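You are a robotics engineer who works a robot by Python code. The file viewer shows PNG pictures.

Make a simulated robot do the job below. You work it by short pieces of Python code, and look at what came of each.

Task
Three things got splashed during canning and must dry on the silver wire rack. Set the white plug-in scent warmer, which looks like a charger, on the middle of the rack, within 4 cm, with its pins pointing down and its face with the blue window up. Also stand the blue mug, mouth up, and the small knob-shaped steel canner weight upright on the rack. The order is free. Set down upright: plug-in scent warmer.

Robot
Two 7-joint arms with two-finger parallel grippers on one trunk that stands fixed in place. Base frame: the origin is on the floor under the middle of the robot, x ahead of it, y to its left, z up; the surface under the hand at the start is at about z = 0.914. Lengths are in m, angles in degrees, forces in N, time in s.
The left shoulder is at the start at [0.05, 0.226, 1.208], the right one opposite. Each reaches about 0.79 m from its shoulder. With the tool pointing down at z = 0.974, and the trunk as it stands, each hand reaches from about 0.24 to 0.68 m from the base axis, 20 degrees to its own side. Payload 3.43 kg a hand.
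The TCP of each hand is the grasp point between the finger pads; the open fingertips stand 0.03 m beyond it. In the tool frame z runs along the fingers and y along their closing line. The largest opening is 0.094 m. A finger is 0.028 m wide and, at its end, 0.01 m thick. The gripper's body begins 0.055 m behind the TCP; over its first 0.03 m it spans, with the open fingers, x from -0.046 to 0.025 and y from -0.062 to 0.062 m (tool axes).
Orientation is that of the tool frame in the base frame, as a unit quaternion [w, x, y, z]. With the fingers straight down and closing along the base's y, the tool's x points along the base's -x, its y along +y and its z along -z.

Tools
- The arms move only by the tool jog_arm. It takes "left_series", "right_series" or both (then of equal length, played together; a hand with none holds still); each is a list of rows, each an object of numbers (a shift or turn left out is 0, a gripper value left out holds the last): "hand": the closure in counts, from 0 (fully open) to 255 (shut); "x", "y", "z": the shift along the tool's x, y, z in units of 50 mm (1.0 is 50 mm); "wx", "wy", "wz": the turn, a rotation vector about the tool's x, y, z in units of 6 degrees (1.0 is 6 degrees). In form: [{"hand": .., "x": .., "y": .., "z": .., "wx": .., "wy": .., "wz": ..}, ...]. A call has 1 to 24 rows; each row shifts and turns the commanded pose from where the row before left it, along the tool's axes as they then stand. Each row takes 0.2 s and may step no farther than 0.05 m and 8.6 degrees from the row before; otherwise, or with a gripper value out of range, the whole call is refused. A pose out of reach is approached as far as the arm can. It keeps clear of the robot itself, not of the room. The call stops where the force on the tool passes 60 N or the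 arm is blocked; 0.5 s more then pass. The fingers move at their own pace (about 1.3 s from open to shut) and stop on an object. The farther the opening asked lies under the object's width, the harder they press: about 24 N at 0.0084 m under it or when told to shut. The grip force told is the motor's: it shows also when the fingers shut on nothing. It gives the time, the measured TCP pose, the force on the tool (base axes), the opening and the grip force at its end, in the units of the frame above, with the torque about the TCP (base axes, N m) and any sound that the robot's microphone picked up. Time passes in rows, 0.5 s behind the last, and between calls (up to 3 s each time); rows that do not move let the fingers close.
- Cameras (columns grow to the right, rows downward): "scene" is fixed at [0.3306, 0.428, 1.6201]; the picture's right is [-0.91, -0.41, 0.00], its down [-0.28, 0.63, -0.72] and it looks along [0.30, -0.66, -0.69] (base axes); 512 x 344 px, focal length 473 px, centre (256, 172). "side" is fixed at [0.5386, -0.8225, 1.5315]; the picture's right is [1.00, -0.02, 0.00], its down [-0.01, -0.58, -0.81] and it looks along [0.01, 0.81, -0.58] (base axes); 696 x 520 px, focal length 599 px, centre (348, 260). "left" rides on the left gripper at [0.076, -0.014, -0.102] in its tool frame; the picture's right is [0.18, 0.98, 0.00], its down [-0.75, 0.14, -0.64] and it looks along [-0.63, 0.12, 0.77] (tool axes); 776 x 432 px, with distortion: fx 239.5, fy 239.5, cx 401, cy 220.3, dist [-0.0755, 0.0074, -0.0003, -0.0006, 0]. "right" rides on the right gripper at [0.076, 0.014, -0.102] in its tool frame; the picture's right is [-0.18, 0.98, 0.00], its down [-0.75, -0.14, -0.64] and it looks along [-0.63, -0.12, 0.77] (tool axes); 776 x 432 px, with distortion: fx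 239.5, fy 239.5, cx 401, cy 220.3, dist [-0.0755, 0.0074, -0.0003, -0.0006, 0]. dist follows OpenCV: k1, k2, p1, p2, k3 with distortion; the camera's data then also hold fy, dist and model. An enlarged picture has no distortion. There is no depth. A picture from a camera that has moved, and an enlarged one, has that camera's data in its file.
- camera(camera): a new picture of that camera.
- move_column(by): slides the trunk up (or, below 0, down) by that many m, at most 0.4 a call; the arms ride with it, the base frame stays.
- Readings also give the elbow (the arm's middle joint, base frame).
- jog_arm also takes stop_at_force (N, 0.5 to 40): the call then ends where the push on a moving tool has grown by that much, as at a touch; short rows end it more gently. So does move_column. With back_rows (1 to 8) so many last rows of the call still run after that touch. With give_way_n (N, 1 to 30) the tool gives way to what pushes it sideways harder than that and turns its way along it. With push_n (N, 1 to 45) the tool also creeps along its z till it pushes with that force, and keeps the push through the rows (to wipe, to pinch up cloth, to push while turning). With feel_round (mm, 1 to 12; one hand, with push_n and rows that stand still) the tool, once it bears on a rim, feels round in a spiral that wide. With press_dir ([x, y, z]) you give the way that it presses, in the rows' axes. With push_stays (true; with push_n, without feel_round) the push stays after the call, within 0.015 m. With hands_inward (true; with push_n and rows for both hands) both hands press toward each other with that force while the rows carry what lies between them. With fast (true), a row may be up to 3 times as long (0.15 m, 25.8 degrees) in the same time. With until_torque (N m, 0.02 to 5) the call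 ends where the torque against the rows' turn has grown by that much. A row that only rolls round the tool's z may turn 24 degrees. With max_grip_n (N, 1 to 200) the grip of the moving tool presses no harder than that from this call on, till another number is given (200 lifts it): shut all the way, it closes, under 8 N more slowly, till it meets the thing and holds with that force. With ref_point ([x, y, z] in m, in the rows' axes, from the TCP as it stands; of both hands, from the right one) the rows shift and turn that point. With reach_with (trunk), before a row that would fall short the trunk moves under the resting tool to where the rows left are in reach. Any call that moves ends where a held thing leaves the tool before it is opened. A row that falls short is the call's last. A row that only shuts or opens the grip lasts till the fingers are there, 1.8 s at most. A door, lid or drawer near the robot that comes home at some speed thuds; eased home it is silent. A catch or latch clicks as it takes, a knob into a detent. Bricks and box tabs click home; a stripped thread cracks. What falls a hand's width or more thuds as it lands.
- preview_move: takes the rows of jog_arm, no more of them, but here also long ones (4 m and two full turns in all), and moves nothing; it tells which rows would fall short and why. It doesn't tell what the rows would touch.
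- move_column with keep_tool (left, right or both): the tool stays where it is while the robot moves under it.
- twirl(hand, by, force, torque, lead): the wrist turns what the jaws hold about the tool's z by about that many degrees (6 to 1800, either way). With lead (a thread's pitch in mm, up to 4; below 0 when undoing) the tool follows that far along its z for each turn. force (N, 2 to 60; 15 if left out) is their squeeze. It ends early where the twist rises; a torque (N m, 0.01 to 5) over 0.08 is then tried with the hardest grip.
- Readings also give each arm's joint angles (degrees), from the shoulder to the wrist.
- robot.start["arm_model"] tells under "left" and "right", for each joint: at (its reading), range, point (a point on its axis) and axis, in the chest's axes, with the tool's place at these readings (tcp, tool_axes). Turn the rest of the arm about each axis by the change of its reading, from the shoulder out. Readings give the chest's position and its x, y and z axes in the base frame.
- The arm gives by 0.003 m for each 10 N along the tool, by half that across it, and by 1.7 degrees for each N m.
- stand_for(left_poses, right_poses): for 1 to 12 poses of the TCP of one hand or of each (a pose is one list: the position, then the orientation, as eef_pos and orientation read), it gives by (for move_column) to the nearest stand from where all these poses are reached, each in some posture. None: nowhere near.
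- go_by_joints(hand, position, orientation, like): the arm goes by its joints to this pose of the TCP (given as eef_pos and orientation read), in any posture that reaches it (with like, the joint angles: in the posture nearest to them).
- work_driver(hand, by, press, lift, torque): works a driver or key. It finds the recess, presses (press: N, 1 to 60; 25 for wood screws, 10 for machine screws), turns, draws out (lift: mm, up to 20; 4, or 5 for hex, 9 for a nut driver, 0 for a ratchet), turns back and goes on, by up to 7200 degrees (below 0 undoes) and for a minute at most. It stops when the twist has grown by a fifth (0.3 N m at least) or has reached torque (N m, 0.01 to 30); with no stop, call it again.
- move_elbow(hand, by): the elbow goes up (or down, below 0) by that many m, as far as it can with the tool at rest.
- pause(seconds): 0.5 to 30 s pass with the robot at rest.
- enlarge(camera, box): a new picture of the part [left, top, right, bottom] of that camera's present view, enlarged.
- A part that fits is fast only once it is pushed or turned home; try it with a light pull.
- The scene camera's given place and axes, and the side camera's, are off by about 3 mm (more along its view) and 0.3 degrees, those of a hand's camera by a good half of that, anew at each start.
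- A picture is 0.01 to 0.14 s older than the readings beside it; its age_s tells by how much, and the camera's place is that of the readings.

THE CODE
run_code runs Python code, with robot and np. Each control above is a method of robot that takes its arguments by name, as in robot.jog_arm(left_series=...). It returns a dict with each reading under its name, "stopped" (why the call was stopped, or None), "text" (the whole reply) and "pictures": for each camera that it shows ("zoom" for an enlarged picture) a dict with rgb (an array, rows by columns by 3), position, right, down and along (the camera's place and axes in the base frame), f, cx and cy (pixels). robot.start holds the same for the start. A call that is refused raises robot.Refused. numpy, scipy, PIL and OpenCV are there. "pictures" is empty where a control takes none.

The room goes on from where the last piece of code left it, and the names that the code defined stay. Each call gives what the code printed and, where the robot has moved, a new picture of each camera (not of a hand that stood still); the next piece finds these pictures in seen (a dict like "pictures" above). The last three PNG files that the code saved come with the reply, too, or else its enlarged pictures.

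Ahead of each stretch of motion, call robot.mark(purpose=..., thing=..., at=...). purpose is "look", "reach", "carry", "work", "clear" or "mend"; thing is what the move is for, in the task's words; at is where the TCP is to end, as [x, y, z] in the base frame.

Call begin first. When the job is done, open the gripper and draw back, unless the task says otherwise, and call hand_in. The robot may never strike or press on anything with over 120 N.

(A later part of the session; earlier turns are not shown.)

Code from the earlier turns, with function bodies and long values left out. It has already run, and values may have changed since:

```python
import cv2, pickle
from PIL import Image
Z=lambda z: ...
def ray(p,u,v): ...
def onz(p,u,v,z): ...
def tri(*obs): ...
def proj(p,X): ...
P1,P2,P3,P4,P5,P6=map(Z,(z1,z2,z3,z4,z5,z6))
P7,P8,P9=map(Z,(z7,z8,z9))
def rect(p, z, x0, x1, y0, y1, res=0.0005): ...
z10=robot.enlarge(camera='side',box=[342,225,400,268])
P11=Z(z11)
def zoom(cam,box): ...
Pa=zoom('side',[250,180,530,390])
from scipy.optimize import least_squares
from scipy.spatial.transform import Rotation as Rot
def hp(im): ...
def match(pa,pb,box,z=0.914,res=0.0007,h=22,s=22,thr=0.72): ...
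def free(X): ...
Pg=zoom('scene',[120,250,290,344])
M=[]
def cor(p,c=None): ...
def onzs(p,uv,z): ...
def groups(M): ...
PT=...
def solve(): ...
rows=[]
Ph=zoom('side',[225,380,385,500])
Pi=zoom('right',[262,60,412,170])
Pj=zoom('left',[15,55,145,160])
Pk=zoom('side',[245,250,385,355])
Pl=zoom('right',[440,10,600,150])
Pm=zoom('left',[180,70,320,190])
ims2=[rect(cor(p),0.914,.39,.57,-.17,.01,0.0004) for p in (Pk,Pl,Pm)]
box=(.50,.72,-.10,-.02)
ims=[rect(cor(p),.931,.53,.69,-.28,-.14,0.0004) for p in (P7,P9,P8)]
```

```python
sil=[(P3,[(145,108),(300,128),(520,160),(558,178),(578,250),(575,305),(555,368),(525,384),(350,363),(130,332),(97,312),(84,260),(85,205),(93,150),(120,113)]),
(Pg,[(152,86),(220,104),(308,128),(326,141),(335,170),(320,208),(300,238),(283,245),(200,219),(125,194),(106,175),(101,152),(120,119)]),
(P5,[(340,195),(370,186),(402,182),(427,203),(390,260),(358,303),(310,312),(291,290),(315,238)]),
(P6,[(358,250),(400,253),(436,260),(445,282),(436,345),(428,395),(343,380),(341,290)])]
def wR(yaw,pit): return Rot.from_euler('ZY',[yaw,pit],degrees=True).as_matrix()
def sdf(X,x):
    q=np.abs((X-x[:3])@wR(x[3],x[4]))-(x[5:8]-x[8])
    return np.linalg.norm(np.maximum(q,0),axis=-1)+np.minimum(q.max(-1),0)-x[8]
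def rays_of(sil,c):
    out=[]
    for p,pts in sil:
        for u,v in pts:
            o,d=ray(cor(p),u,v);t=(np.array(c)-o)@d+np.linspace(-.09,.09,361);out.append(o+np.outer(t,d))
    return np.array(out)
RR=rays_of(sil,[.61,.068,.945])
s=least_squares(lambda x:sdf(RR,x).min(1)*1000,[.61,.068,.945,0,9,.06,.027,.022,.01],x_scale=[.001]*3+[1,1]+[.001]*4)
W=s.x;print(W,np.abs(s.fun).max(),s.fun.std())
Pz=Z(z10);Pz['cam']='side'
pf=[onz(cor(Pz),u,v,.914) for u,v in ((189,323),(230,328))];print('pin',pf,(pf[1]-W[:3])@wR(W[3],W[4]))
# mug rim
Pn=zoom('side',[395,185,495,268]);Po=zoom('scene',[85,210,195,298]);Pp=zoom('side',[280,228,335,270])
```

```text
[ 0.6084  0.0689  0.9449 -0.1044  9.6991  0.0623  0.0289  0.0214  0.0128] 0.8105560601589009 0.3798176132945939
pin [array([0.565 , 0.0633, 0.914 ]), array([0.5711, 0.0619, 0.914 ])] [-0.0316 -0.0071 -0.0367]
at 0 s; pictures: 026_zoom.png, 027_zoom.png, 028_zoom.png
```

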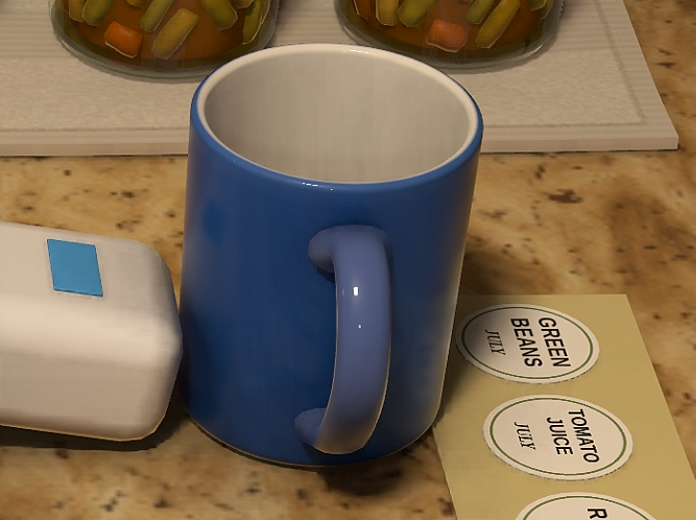

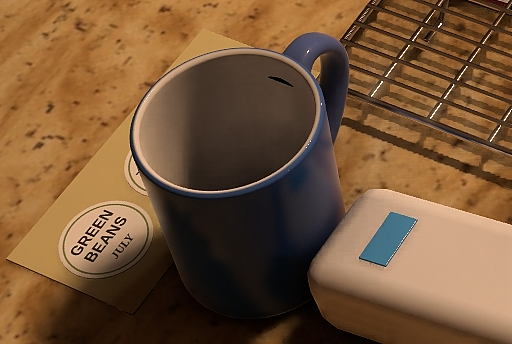

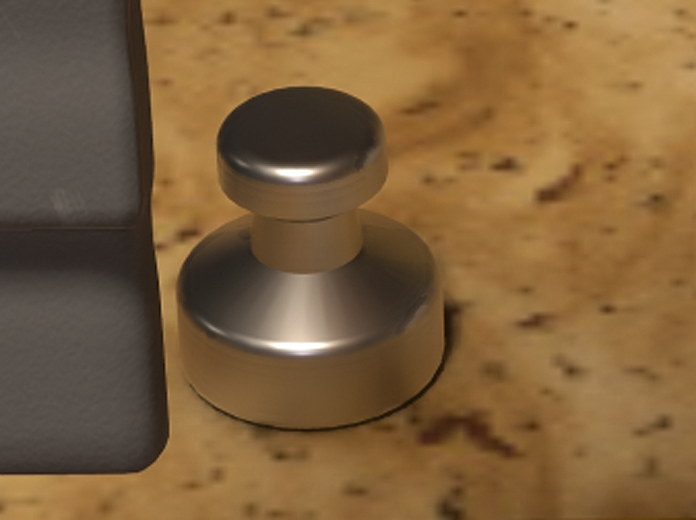

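```python
rim=[(Pn,[(197,110),(230,65),(325,44),(420,62),(477,118),(440,167),(345,184),(250,163)]),(Po,[(136,140),(165,78),(245,48),(300,66),(320,108),(290,163),(210,191),(155,173)])]
def fr(x): return [np.linalg.norm(onz(cor(p),u,v,x[2])[:2]-x[:2])-x[3] for p,pts in rim for u,v in pts]
s=least_squares(fr,[.71,.07,1.008,.039]);MUG=s.x;print(MUG,np.abs(s.fun).max())
print('outer',onz(cor(Pn),191,115,1.007),onz(cor(Pn),483,122,1.007))
print('handle',tri((cor(Pn),361,240),(cor(Po),318,40)))
print('weight base',[onz(cor(Pp),u,v,.914) for u,v in ((182,352),(445,348),(310,430))],'knob',[onz(cor(Pp),u,v,.951) for u,v in ((217,143),(387,143))])
print('jars',[onz(cor(Pn),u,v,.918) for u,v in ((150,78),(450,68))],[onz(cor(P2),u,v,.918) for u,v in ((150,143),(310,141))])
def ori(az,tilt):
    return Rot.from_euler('Z',az,degrees=True)*Rot.from_euler('Y',180-tilt,degrees=True)
def q_of(R): x,y,z,w=R.as_quat();return [w,x,y,z]
def R_of(q): return Rot.from_quat([q[1],q[2],q[3],q[0]])
print(ori(0,20).as_matrix())
pose=lambda p,az,t:[float(v) for v in list(p)+q_of(ori(az,t))]
for t in (5,10,15,20,25):
    r=robot.stand_for(right_poses=[pose((.606,.069,.955),0,t),pose((.585,.069,1.03),0,t),pose((.605,-.21,.965),0,t+10)]);print(t,r['text'])
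for az,t in ((-45,30),(-45,35),(-45,40),(-50,40),(-55,45),(35,50),(35,55)):
    r=robot.stand_for(left_poses=[pose((.711,.072,.988),az,t)]);print(az,t,r['text'])
```

```text
[0.7109 0.0706 1.0097 0.0377] 0.0008009155825741826
outer [0.6715 0.0741 1.007 ] [0.7511 0.0692 1.007 ]
handle (array([0.7075, 0.0143, 1.0024]), [0.0027, 0.0027])
weight base [array([0.4515, 0.0504, 0.914 ]), array([0.4892, 0.0508, 0.914 ]), array([0.4708, 0.031 , 0.914 ])] knob [array([0.4585, 0.0488, 0.951 ]), array([0.4824, 0.0485, 0.951 ])]
jars [array([0.6839, 0.2502, 0.918 ]), array([0.783 , 0.2554, 0.918 ])] [array([0.499 , 0.2572, 0.918 ]), array([0.5935, 0.2583, 0.918 ])]
[[-0.9397  0.      0.342 ]
 [ 0.      1.      0.    ]
 [-0.342   0.     -0.9397]]
5 by: None
10 by: None
15 by: None
20 by: None
25 by: 0.0
-45 30 by: None
-45 35 by: None
-45 40 by: None
-50 40 by: None
-55 45 by: None
35 50 by: None
35 55 by: None
at 0 s; pictures: scene, side
```

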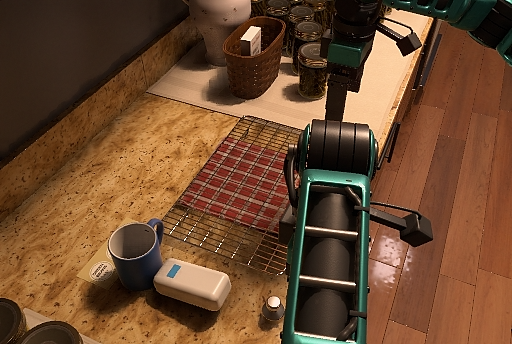

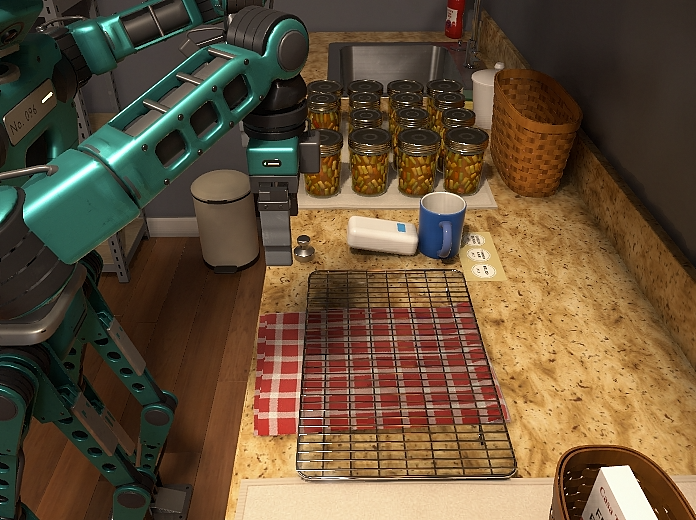

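```python
import time
AM=robot.start['arm_model']
def fk(h,q,all=False):
    m=AM[h];pts=np.array(m['point']+[m['tcp']]);ax=np.array(m['axis']);T=np.array(m['tool_axes'])
    for i in range(7):
        Rm=Rot.from_rotvec(ax[i]/np.linalg.norm(ax[i])*np.radians(q[i]-m['at'][i])).as_matrix()
        pts[i+1:]=(pts[i+1:]-pts[i])@Rm.T+pts[i];ax[i+1:]=ax[i+1:]@Rm.T;T=T@Rm.T
    return (pts,T.T) if all else (pts[-1],T.T)
for e in (2,10,20,30,40,50):
    q=list(AM['left']['at']);q[3]=e;p,_=fk('left',q,True);print(e,np.linalg.norm(p[5]-p[1]))
t0=time.time()
for az in (-55,-45,-35,-15,0,20,30,40):
    print(az,[(t,robot.stand_for(left_poses=[pose((.711,.071,.99),az,t)])['by']) for t in (35,45,50,55,60,65,70)])
for az in (25,35,45):
    print('R',az,[(t,robot.stand_for(right_poses=[pose((.711,.071,.99),az,t)])['by']) for t in (50,55,60,65,70)])
print(time.time()-t0)
```

```text
2 0.598382242173939
10 0.5989897680228881
20 0.5956475387246472
30 0.5877733151103488
40 0.5754270756797131
50 0.5587028683379005
-55 [(35, None), (45, None), (50, None), (55, None), (60, -0.1), (65, -0.1), (70, -0.1)]
-45 [(35, None), (45, None), (50, -0.1), (55, -0.1), (60, -0.1), (65, -0.1), (70, -0.1)]
-35 [(35, None), (45, -0.1), (50, -0.1), (55, -0.1), (60, -0.1), (65, -0.1), (70, -0.1)]
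-15 [(35, None), (45, -0.1), (50, -0.1), (55, -0.1), (60, -0.1), (65, -0.1), (70, -0.1)]
0 [(35, None), (45, -0.1), (50, -0.1), (55, -0.1), (60, -0.1), (65, -0.1), (70, -0.1)]
20 [(35, None), (45, None), (50, -0.1), (55, -0.1), (60, -0.1), (65, -0.1), (70, -0.1)]
30 [(35, None), (45, None), (50, None), (55, None), (60, None), (65, -0.1), (70, -0.1)]
40 [(35, None), (45, None), (50, None), (55, None), (60, None), (65, None), (70, None)]
R 25 [(50, None), (55, -0.1), (60, -0.1), (65, -0.1), (70, -0.1)]
R 35 [(50, None), (55, None), (60, -0.1), (65, -0.1), (70, -0.1)]
R 45 [(50, None), (55, None), (60, None), (65, -0.1), (70, -0.1)]
10.532684564590454
at 0 s; pictures: scene, side
```

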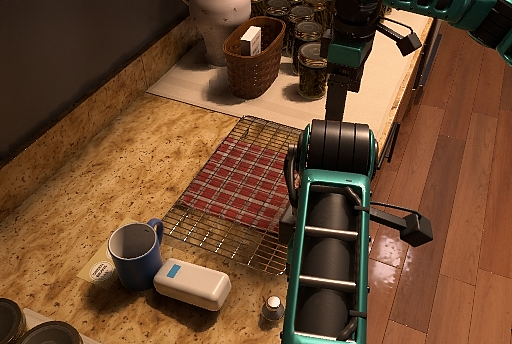

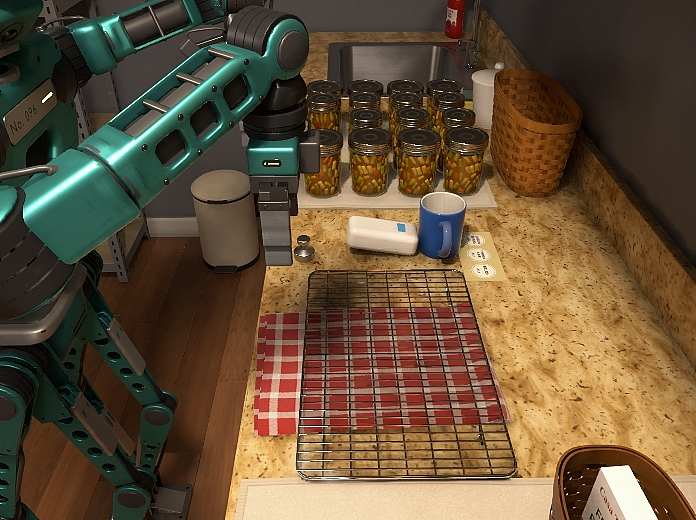

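```python
from scipy.interpolate import PchipInterpolate if False else None
```

```text
Traceback (most recent call last):
  File "code15", line 1
    from scipy.interpolate import PchipInterpolate if False else None
                                                   ^^
SyntaxError: invalid syntax
at 0 s; pictures: none, as the robot has not moved
```

```python
from scipy.interpolate import PchipInterpolator
ST=dict(robot.start)
def cur(h): return np.array(ST[h+'_eef_pos']),R_of(ST[h+'_orientation'])
def path(wps,n):
    # wps: list of (pos,Rot); smooth shape-preserving curve, eased
    P=np.array([w[0] for w in wps],float);R0=wps[0][1]
    V=np.array([(R0.inv()*w[1]).as_rotvec() for w in wps])
    d=np.maximum(np.linalg.norm(np.diff(P,axis=0),axis=1)/.05,np.degrees(np.linalg.norm(np.diff(V,axis=0),axis=1))/8.6)+1e-6
    s=np.r_[0,np.cumsum(d)]/d.sum()
    t=(np.arange(n)+.5)/n;v=np.minimum(1,np.minimum(t,1-t)/.22+.1);u=np.r_[0,np.cumsum(v)]/v.sum();u[-1]=1
    PP=PchipInterpolator(s,P)(u);VV=PchipInterpolator(s,V)(u)
    return [(p,R0*Rot.from_rotvec(w)) for p,w in zip(PP,VV)]
def rows_of(ps,hand=None):
    out=[]
    for (p,R),(p2,R2) in zip(ps[:-1],ps[1:]):
        d=R.inv().apply(p2-p)/.05;w=np.degrees((R.inv()*R2).as_rotvec())/6
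        r=dict(zip(('x','y','z','wx','wy','wz'),map(float,np.r_[d,w])))
        if hand is not None:r['hand']=hand
        out.append(r)
    return out
def show(r,h):
    ST.update({k:v for k,v in r.items() if k!='pictures'})
    print('stopped:',r['stopped'],'t',r.get('time'),'chest',r.get('chest position'))
    for hh in h.split():
        p,R=cur(hh);e=(R*Rot.from_euler('Y',180,degrees=True).inv()).as_euler('ZYX',degrees=True)
        print(hh,p,'az,tilt,roll',(e*[1,-1,1]).round(2),'F',r[hh+'_wrist_force'],'T',r[hh+'_torque'],'w',r[hh+'_gripper_width'],r[hh+'_finger_force'],r[hh+'_joint angles'],r[hh+'_elbow'])
    ex=[l for l in r['text'].split('\n') if not l.startswith(('left_','right_','time','chest','trunk travel'))];print(ex)
def prev(h,wps,n=20):
    r=robot.preview_move(**{h+'_series':rows_of(path([cur(h)]+[(np.array(p),ori(a,t)) for p,a,t in wps],n))});return r['text']
def wd(h,p,a,t,ch=1.208):
    return round(float(np.linalg.norm(np.array(p)-ori(a,t).apply([0,0,.19])-[.05,.2256*(1 if h=='left' else -1),ch])),3)
for t in (15,20,25):
    print(t,wd('right',(.606,.069,.955),0,t),prev('right',[((.58,.069,1.03),0,t),((.606,.069,.955),0,t)]))
for a,t in ((-45,35),(-45,40),(-45,45),(-50,45)):
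    print(a,t,wd('left',(.708,.074,.992),a,t),prev('left',[((.66,.12,1.06),a,t),((.708,.074,.992),a,t)]))
```

```text
15 0.59 every row is in reach
20 0.577 every row is in reach
25 0.565 every row is in reach
-45 35 0.589 every row is in reach
-45 40 0.58 every row is in reach
-45 45 0.572 every row is in reach
-50 45 0.579 every row is in reach
at 0 s; pictures: scene, side
```

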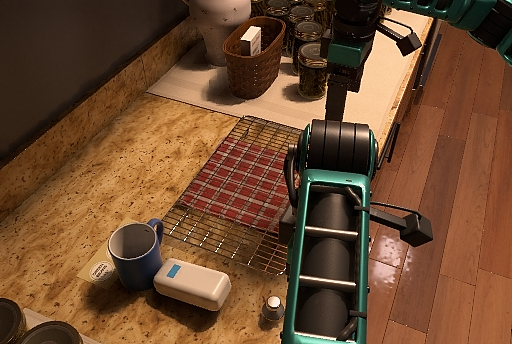

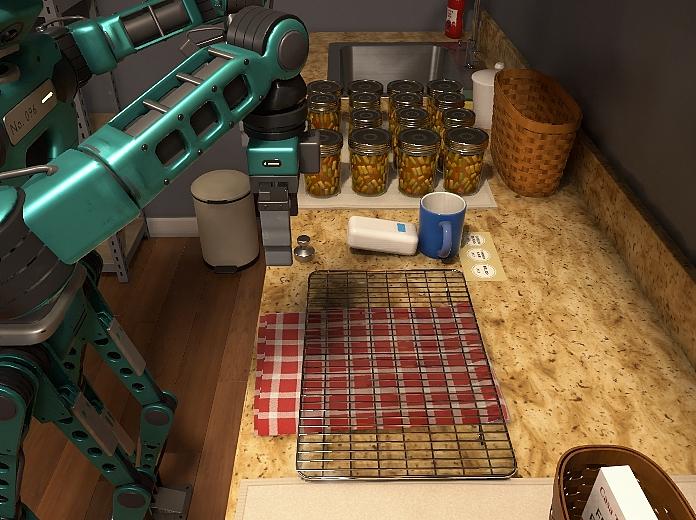

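```python
def go(h,wps,n,hand=None,tail=None,start=None,**kw):
    ps=path([start or cur(h)]+[(np.array(p,float),ori(a,t)) for p,a,t in wps],n)
    rows=rows_of(ps,hand)+(tail or [])
    pv=robot.preview_move(**{h+'_series':rows})['text']
    if 'every row is in reach' not in pv:
        print('NOT RUN',pv);return None
    r=robot.jog_arm(**{h+'_series':rows},**kw);show(r,h);return r
robot.mark(purpose='reach',thing='steel canner weight',at=[.4663,.049,.9661])
r=go('left',[((.452,.052,1.03),0,12),((.4663,.049,.9661),0,12)],11,hand=115)
```

```text
stopped: None t 2.7 chest [-0.0011, -0.0001, 1.2047]
left [0.4661 0.0485 0.9668] az,tilt,roll [ 0.12 11.93 -0.01] F [-0.1, 0.2, 0.4] T [-0.02, -0.01, 0.0] w 0.052 0.0 [88.0, 23.3, -97.2, 99.1, 75.1, -79.7, 78.0] [0.3365, 0.3286, 1.1878]
["left joints allow a turn about the tool's z of: [250.0, -120.0]"]
at 3 s; pictures: scene, left, side
```

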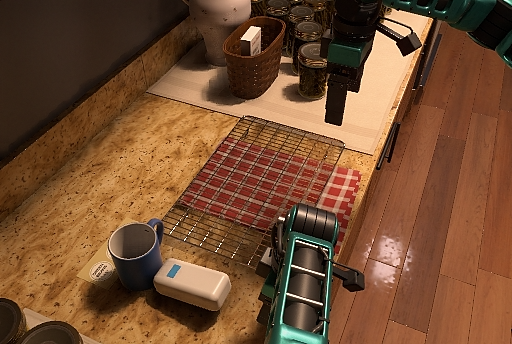

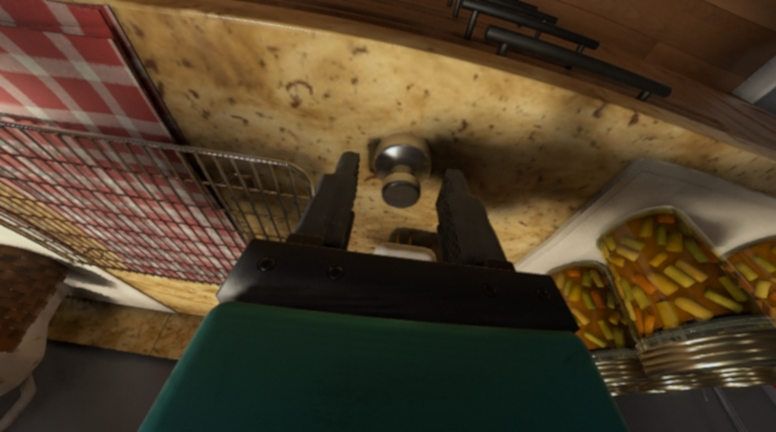

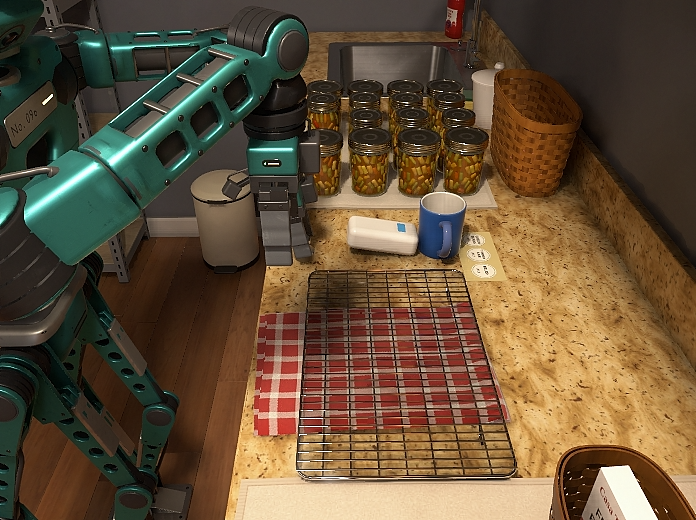

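```python
pl=dict(seen['left']);pl['cam']='left'
print(onz(cor(pl),401,193,.9527))
r=robot.jog_arm(left_series=[{'hand':255}],max_grip_n=15);show(r,'left')
Pq=zoom('side',[300,262,416,349]);Pr=zoom('left',[330,110,490,230])
im=rect(cor(Pq),.931,.48,.64,-.16,0,0.0004).copy()
for k in range(5,16):cv2.circle(im,(175,int((0.2116-k*.0125)/.0004)),2,(0,255,0),-1)
Image.fromarray(im).save('r.png');Image.fromarray(Pr['rgb']).save('l.png')
```

```text
[0.4668 0.048  0.9527]
stopped: None t 4.2 chest [-0.0011, -0.0001, 1.2047]
left [0.4655 0.0511 0.9675] az,tilt,roll [ 0.12 11.93 -0.01] F [0.4, 0.2, -0.3] T [-0.01, -0.02, 0.04] w 0.0211 12.4 [88.0, 23.3, -97.1, 99.1, 75.2, -79.8, 78.0] [0.3353, 0.3248, 1.1935]
["left joints allow a turn about the tool's z of: [250.0, -120.0]"]
at 4 s; pictures: scene, left, side, r.png, l.png
```

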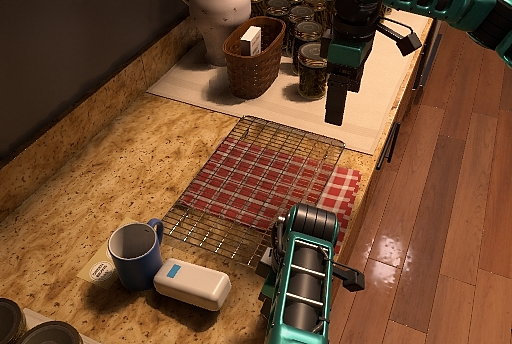

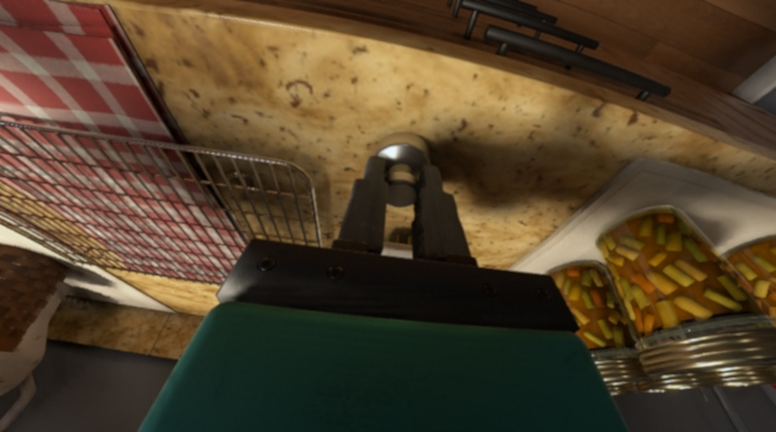

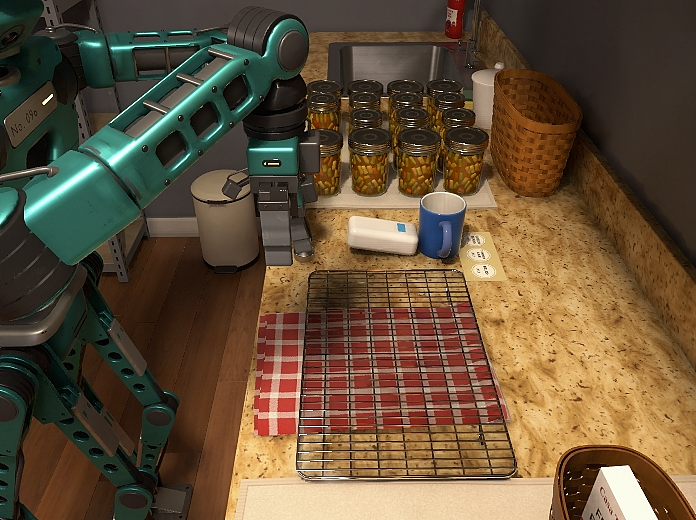

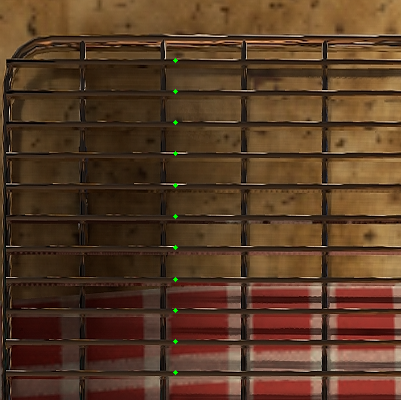

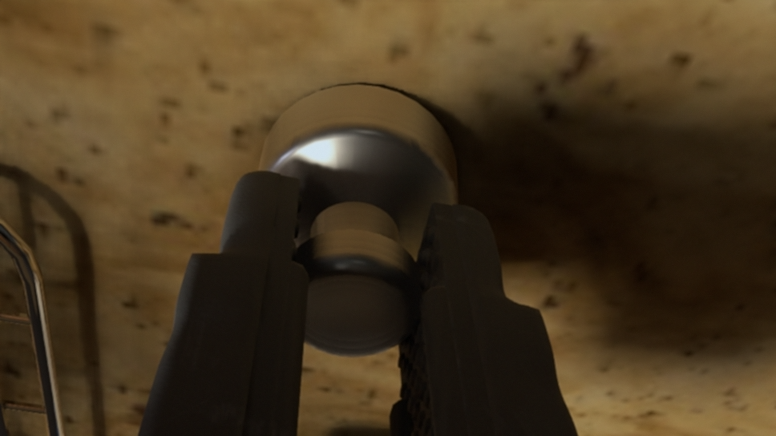

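```python
robot.mark(purpose='carry',thing='steel canner weight',at=[.542,-.0866,.985])
r=go('left',[((.470,.038,1.015),0,12),((.536,-.076,1.02),0,12),((.542,-.0866,.991),0,12)],11,start=(np.array([.466,.0493,.9668]),ori(0.1,11.95)))
if r and not r['stopped']:
    r=go('left',[((.542,-.0866,.9835),0,12)],6,start=(np.array([.542,-.0866,.991]),ori(0,12)),stop_at_force=2)
Pr=zoom('left',[330,110,490,230]);Pq=zoom('side',[305,255,405,330])
```

```text
stopped: stopped in row 10 (left hand): the held thing left the tool; the commanded pose is now the measured one t 6.5 chest [-0.0003, 0.0006, 1.2074]
left [ 0.5358 -0.079   1.0177] az,tilt,roll [-0.26 11.93  0.26] F [-0.3, -0.4, 0.2] T [-0.02, 0.0, -0.03] w 0.0 4.6 [90.5, -5.6, -92.1, 58.4, 80.8, -83.4, 64.5] [0.3504, 0.1767, 1.2086]
["left joints allow a turn about the tool's z of: [230.0, -110.0]", 'stopped in row 10 (left hand): the held thing left the tool; the commanded pose is now the measured one']
at 7 s; pictures: scene, left, side, 131_zoom.png, 132_zoom.png
```

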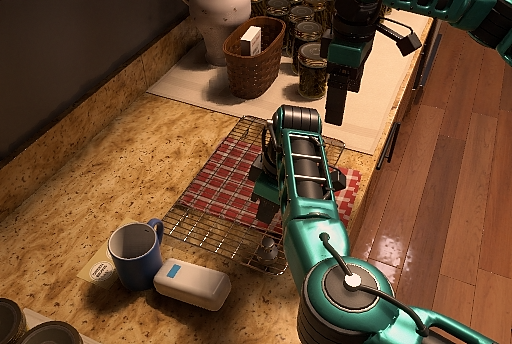

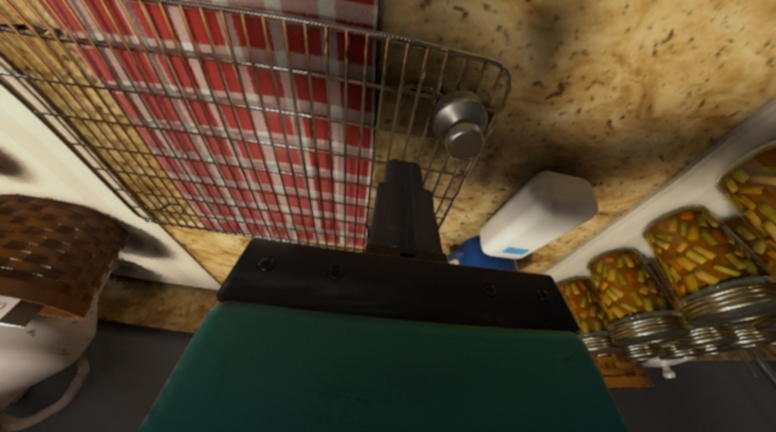

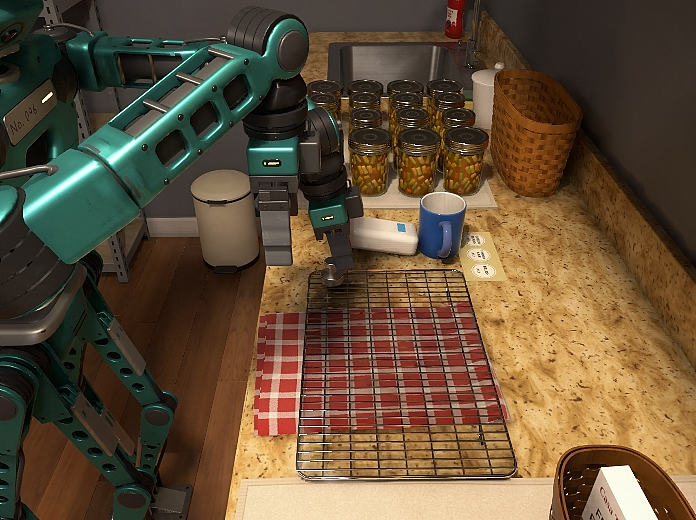

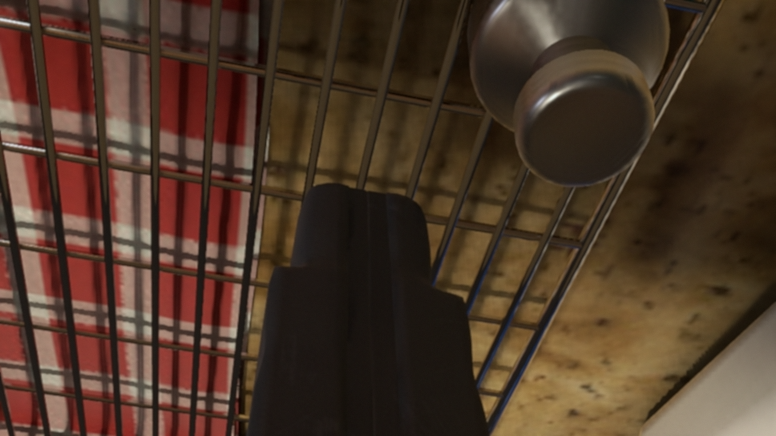

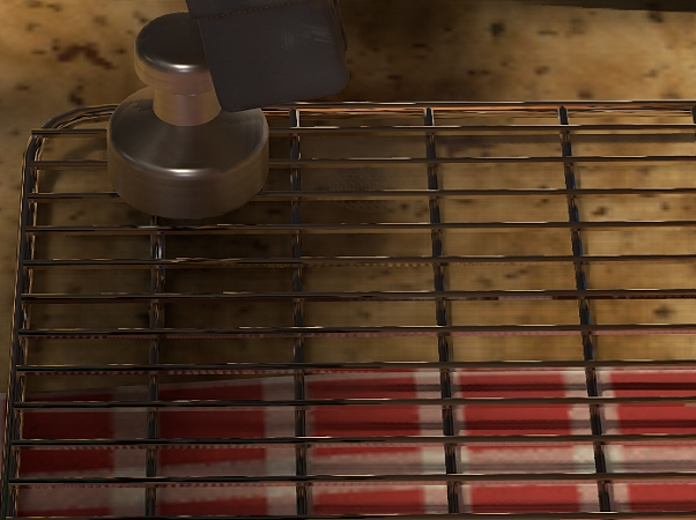

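```python
print(tri((cor(Pr),584,128),(cor(Pq),182,35)))
print([onz(cor(Pq),u,v,.932) for u,v in ((109,168),(268,166),(188,219))],onz(cor(Pr),584,128,.9707))
print([onz(cor(Pq),380,v,.931) for v in (129,160,193,226,260,295,330)])
print(r['text'])
Pr2=zoom('left',[400,70,530,175]);Ps=zoom('scene',[235,220,305,280])
```

```text
(array([ 0.5185, -0.0443,  0.9727]), [0.0008, 0.0008])
[array([ 0.5011, -0.0402,  0.932 ]), array([ 0.5386, -0.0399,  0.932 ]), array([ 0.5199, -0.0599,  0.932 ])] [ 0.5189 -0.0441  0.9707]
[array([ 0.5656, -0.0245,  0.931 ]), array([ 0.5652, -0.0367,  0.931 ]), array([ 0.5648, -0.0494,  0.931 ]), array([ 0.5645, -0.0619,  0.931 ]), array([ 0.5641, -0.0744,  0.931 ]), array([ 0.5637, -0.0871,  0.931 ]), array([ 0.5634, -0.0995,  0.931 ])]
time: 6.5
left_eef_pos: [0.5358, -0.079, 1.0177]
left_orientation: [0.104, 0.002, 0.995, 0.002]
left_wrist_force: [-0.3, -0.4, 0.2]
left_torque: [-0.02, 0.0, -0.03]
left_gripper_width: 0.0
left_finger_force: 4.6
left_joint angles: [90.5, -5.6, -92.1, 58.4, 80.8, -83.4, 64.5]
left_elbow: [0.3504, 0.1767, 1.2086]
right_eef_pos: [0.4688, -0.2388, 1.176]
right_orientation: [0.0, 0.0, 1.0, 0.001]
right_wrist_force: [-0.7, 0.5, 0.3]
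right_torque: [0.04, 0.02, 0.01]
right_gripper_width: 0.0942
right_finger_force: 0.0
right_joint angles: [102.3, 45.6, -78.0, 91.1, -80.5, 110.4, -131.8]
right_elbow: [0.2695, -0.4263, 1.2579]
left joints allow a turn about the tool's z of: [230.0, -110.0]
trunk travel left (down, up): [-0.235, 0.031]
chest position: [-0.0003, 0.0006, 1.2074]
chest axes: [[1.0, 0.0, 0.0001], [0.0, 1.0, -0.0002], [-0.0001, 0.0002, 1.0]]
stopped in row 10 (left hand): the held thing left the tool; the commanded pose is now the measured one
at 7 s; pictures: 134_zoom.png, 135_zoom.png
```

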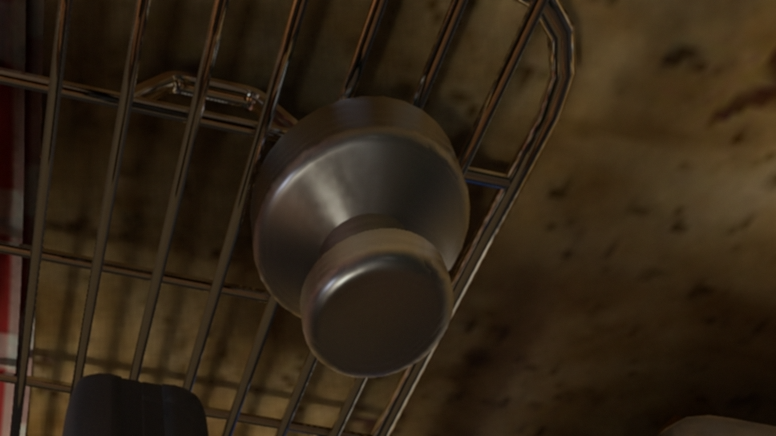

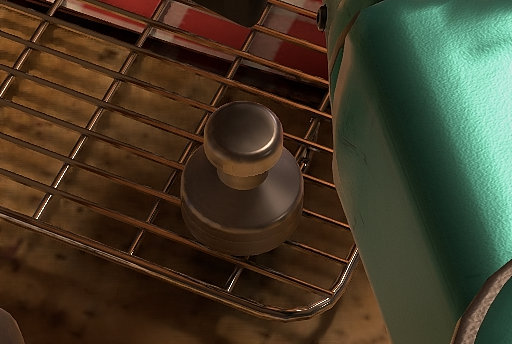

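```python
print(tri((cor(Ps),243,127),(cor(Pq),182,38)))
robot.mark(purpose='mend',thing='steel canner weight',at=[.516,-.042,.982])
r=go('left',[((.518,-.046,1.018),0,12),((.516,-.042,.982),0,12)],9,hand=115,max_grip_n=200)
Pr=zoom('left',[330,110,490,230]);Pq=zoom('side',[295,230,375,295])
```

```text
(array([ 0.5196, -0.0428,  0.9717]), [0.0006, 0.0006])
stopped: None t 8.8 chest [-0.0002, 0.0004, 1.2074]
left [ 0.5173 -0.0425  0.9816] az,tilt,roll [ 0.12 12.06 -0.01] F [-0.2, 0.4, -0.5] T [0.02, 0.0, 0.02] w 0.0512 0.0 [87.0, 3.5, -93.6, 72.4, 76.9, -81.4, 70.6] [0.3559, 0.2246, 1.1915]
["left joints allow a turn about the tool's z of: [240.0, -100.0]"]
at 9 s; pictures: scene, left, side, 138_zoom.png, 139_zoom.png
```

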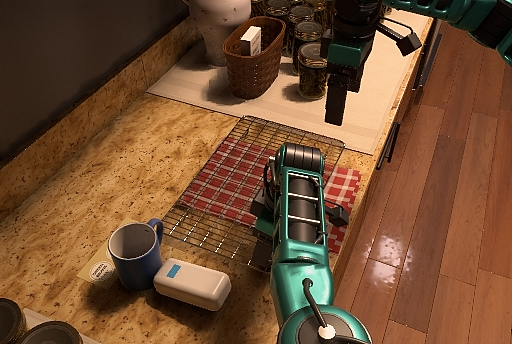

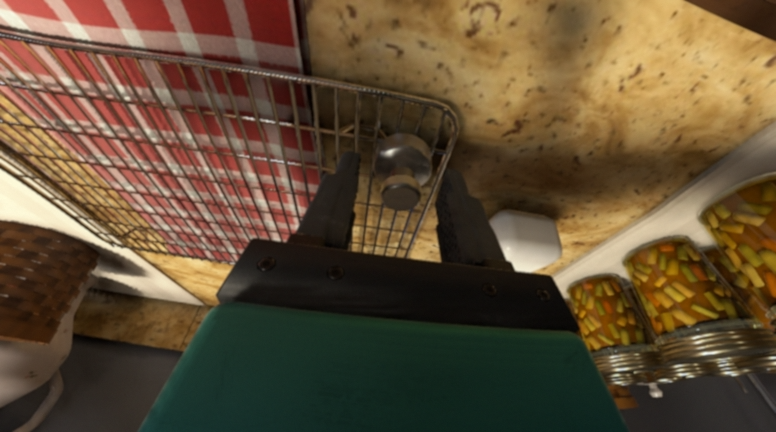

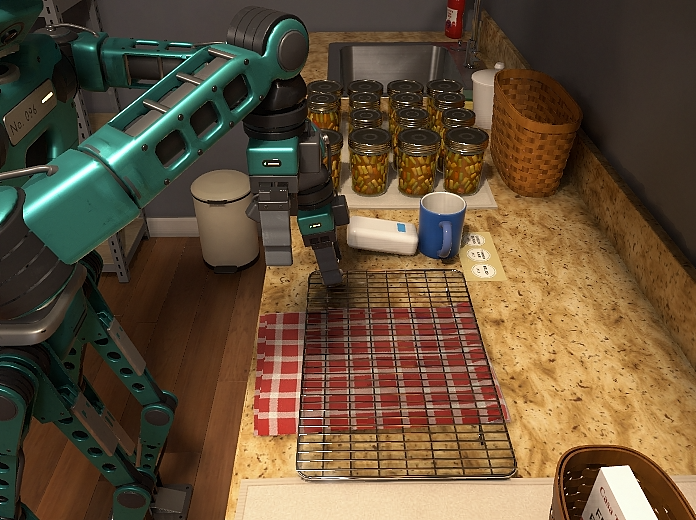

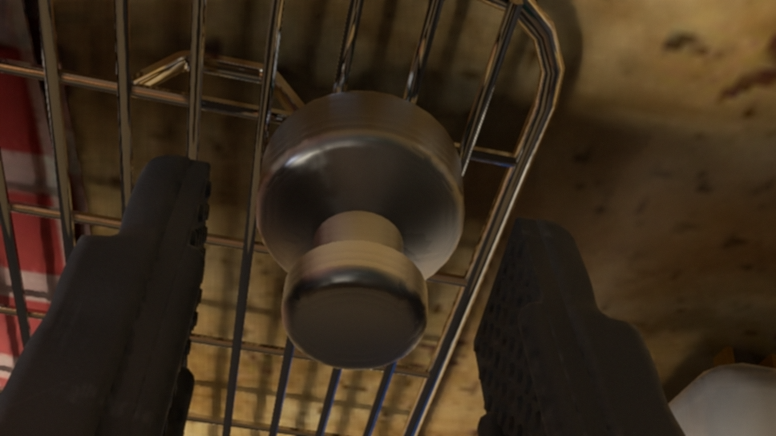

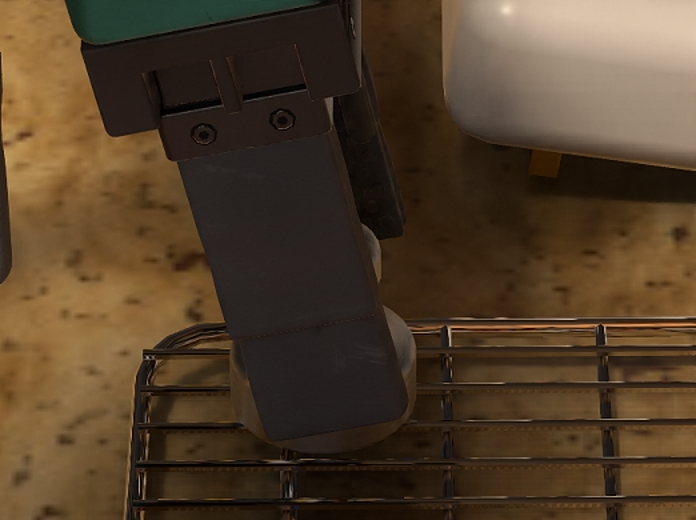

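```python
Pt=zoom('left',[470,180,590,275])
r=robot.jog_arm(left_series=[{'hand':255}]);show(r,'left')
Pr0=zoom('left',[330,110,490,230])
robot.mark(purpose='carry',thing='steel canner weight',at=[.542,-.0868,.982])
r=go('left',[((.518,-.046,.993),0,12),((.539,-.082,.994),0,12),((.542,-.0868,.987),0,12)],7,start=(np.array([.5163,-.0422,.982]),ori(0,12)))
Pr=zoom('left',[330,110,490,230]);Pq=zoom('side',[305,245,385,310])
Image.fromarray(np.vstack([Pr0['rgb'],Pr['rgb']])).save('l.png');Image.fromarray(Pq['rgb']).save('r.png');Image.fromarray(Pt['rgb']).save('pins.png')
```

```text
stopped: None t 10.1 chest [-0.0007, 0.0004, 1.2074]
left [ 0.5165 -0.0428  0.984 ] az,tilt,roll [ 0.12 12.29 -0.01] F [0.1, -0.6, 7.3] T [0.05, 0.03, 0.01] w 0.021 23.9 [87.2, 3.5, -93.5, 72.6, 76.9, -81.5, 70.7] [0.3554, 0.2229, 1.1904]
["left joints allow a turn about the tool's z of: [240.0, -100.0]"]
stopped: None t 12.0 chest [-0.0002, 0.0004, 1.2073]
left [ 0.5425 -0.0872  0.9863] az,tilt,roll [ 0.12 12.17 -0.01] F [1.0, 0.6, 0.3] T [0.0, -0.02, 0.02] w 0.021 23.5 [87.4, -8.0, -93.7, 54.1, 79.0, -80.2, 63.7] [0.3487, 0.1635, 1.1914]
["left joints allow a turn about the tool's z of: [230.0, -110.0]"]
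at 12 s; pictures: scene, left, side, l.png, r.png, pins.png
```

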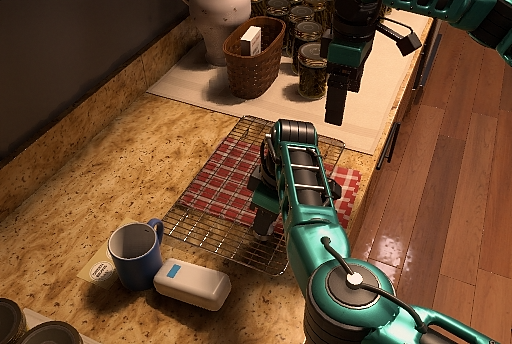

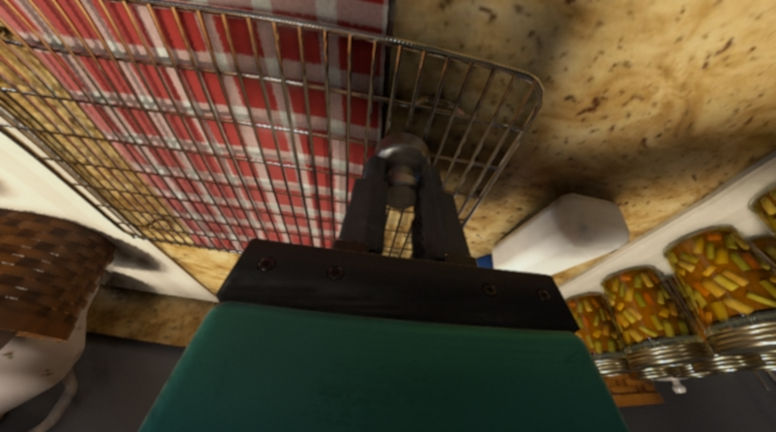

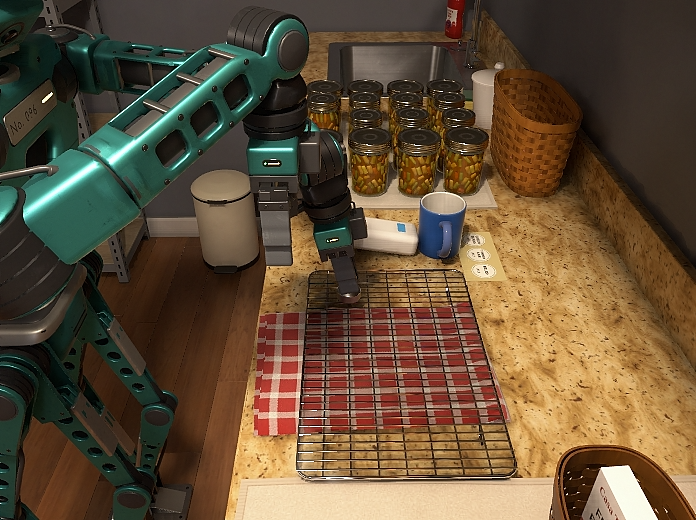

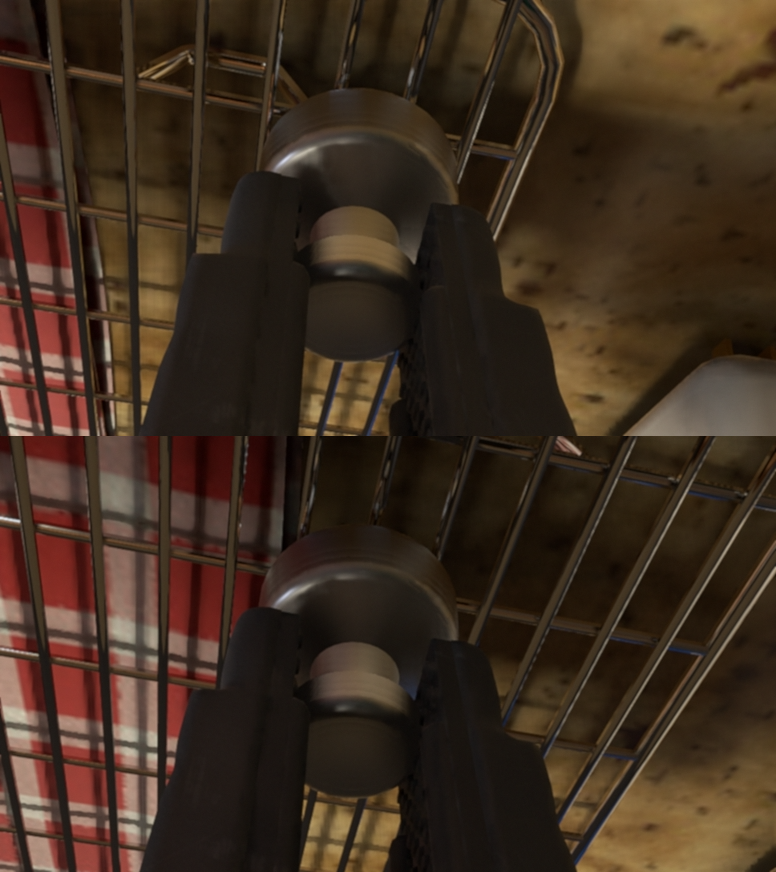

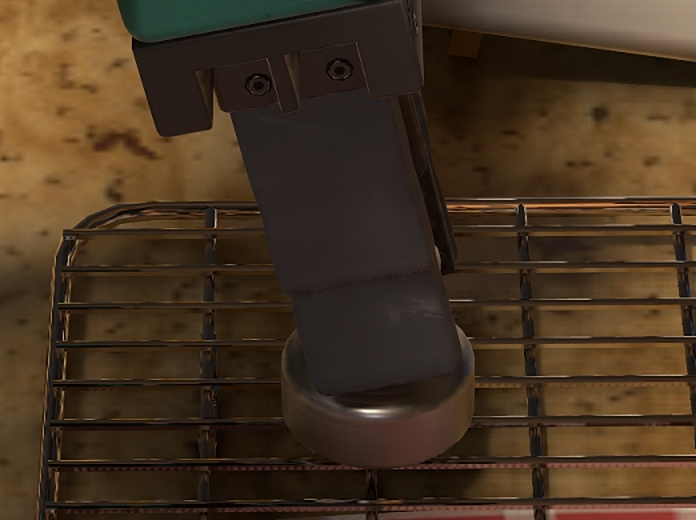

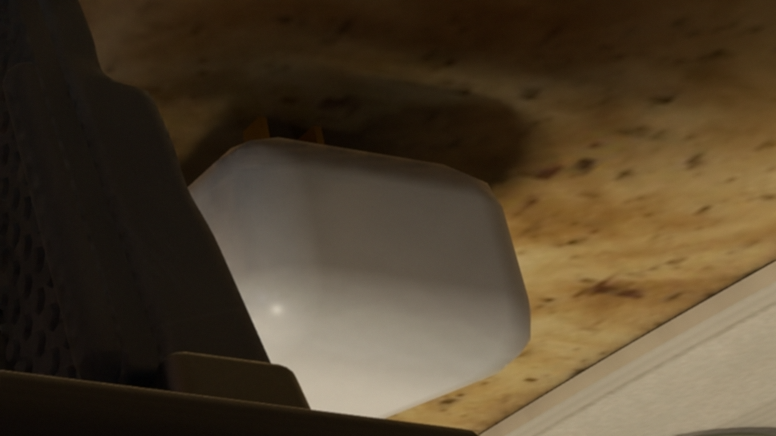

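```python
print('pins',onz(cor(Pt),265,117,.914),onz(cor(Pt),320,125,.914))
r=go('left',[((.542,-.0868,.9828),0,12)],3,start=(np.array([.542,-.0868,.987]),ori(0,12)),stop_at_force=2.5)
Pq=zoom('side',[305,245,385,310])
```

```text
pins [0.5676 0.0638 0.914 ] [0.5673 0.0763 0.914 ]
stopped: None t 12.7 chest [-0.0004, 0.0004, 1.2073]
left [ 0.5428 -0.0851  0.9831] az,tilt,roll [ 0.23 12.17 -0.02] F [0.2, 1.1, 1.6] T [0.08, -0.01, 0.05] w 0.021 24.1 [87.2, -8.1, -93.8, 53.9, 78.8, -80.1, 63.6] [0.3471, 0.1613, 1.1916]
["left joints allow a turn about the tool's z of: [230.0, -110.0]"]
at 13 s; pictures: scene, side, 151_zoom.png
```

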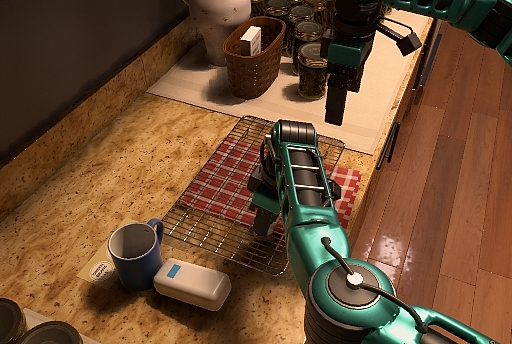

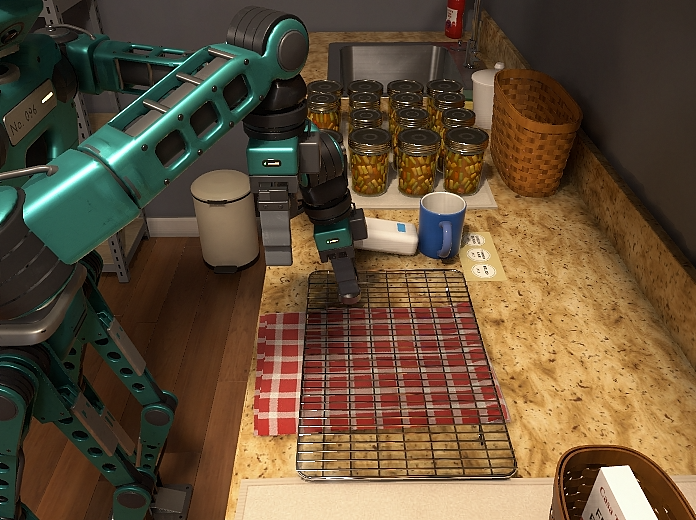

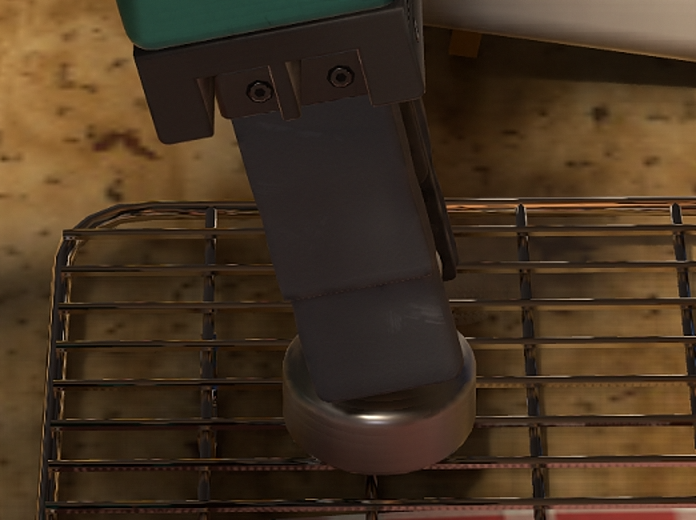

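```python
robot.mark(purpose='clear',thing='steel canner weight',at=[.542,-.0868,.983])
r=robot.jog_arm(left_series=[{'hand':140}]);show(r,'left')
robot.mark(purpose='reach',thing='blue mug',at=[.7073,.0746,.994])
ps=path([(np.array([.542,-.0868,.9828]),ori(0,12))]+[(np.array(p),ori(a,t)) for p,a,t in [((.541,-.0865,1.025),0,12),((.61,.02,1.08),-27,29),((.687,.097,1.05),-48,42)]],15)
rows=rows_of(ps)
for q in rows[2:]:q['hand']=0
print(robot.preview_move(left_series=rows)['text'])
r=robot.jog_arm(left_series=rows);show(r,'left')
Pr=zoom('left',[270,70,550,280]);Pq=zoom('side',[305,245,385,310])
```

```text
stopped: None t 13.5 chest [-0.0005, 0.0003, 1.2073]
left [ 0.5424 -0.087   0.9834] az,tilt,roll [ 0.24 11.71 -0.14] F [-0.1, -1.2, 4.3] T [0.06, 0.06, 0.03] w 0.042 0.2 [87.1, -8.3, -93.6, 53.4, 79.1, -80.2, 63.2] [0.3442, 0.161, 1.1908]
["left joints allow a turn about the tool's z of: [230.0, -110.0]"]
every row is in reach
stopped: None t 16.9 chest [-0.0002, 0.0004, 1.207]
left [0.6883 0.0982 1.0491] az,tilt,roll [-47.5   42.34  -0.47] F [0.2, 0.5, 0.2] T [-0.02, 0.0, -0.01] w 0.0942 0.0 [81.8, 21.6, -75.4, 52.3, 92.6, -54.7, -23.0] [0.3353, 0.3178, 1.1751]
["left joints allow a turn about the tool's z of: [150.0, -190.0]"]
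at 17 s; pictures: scene, left, side, 156_zoom.png, 157_zoom.png
```

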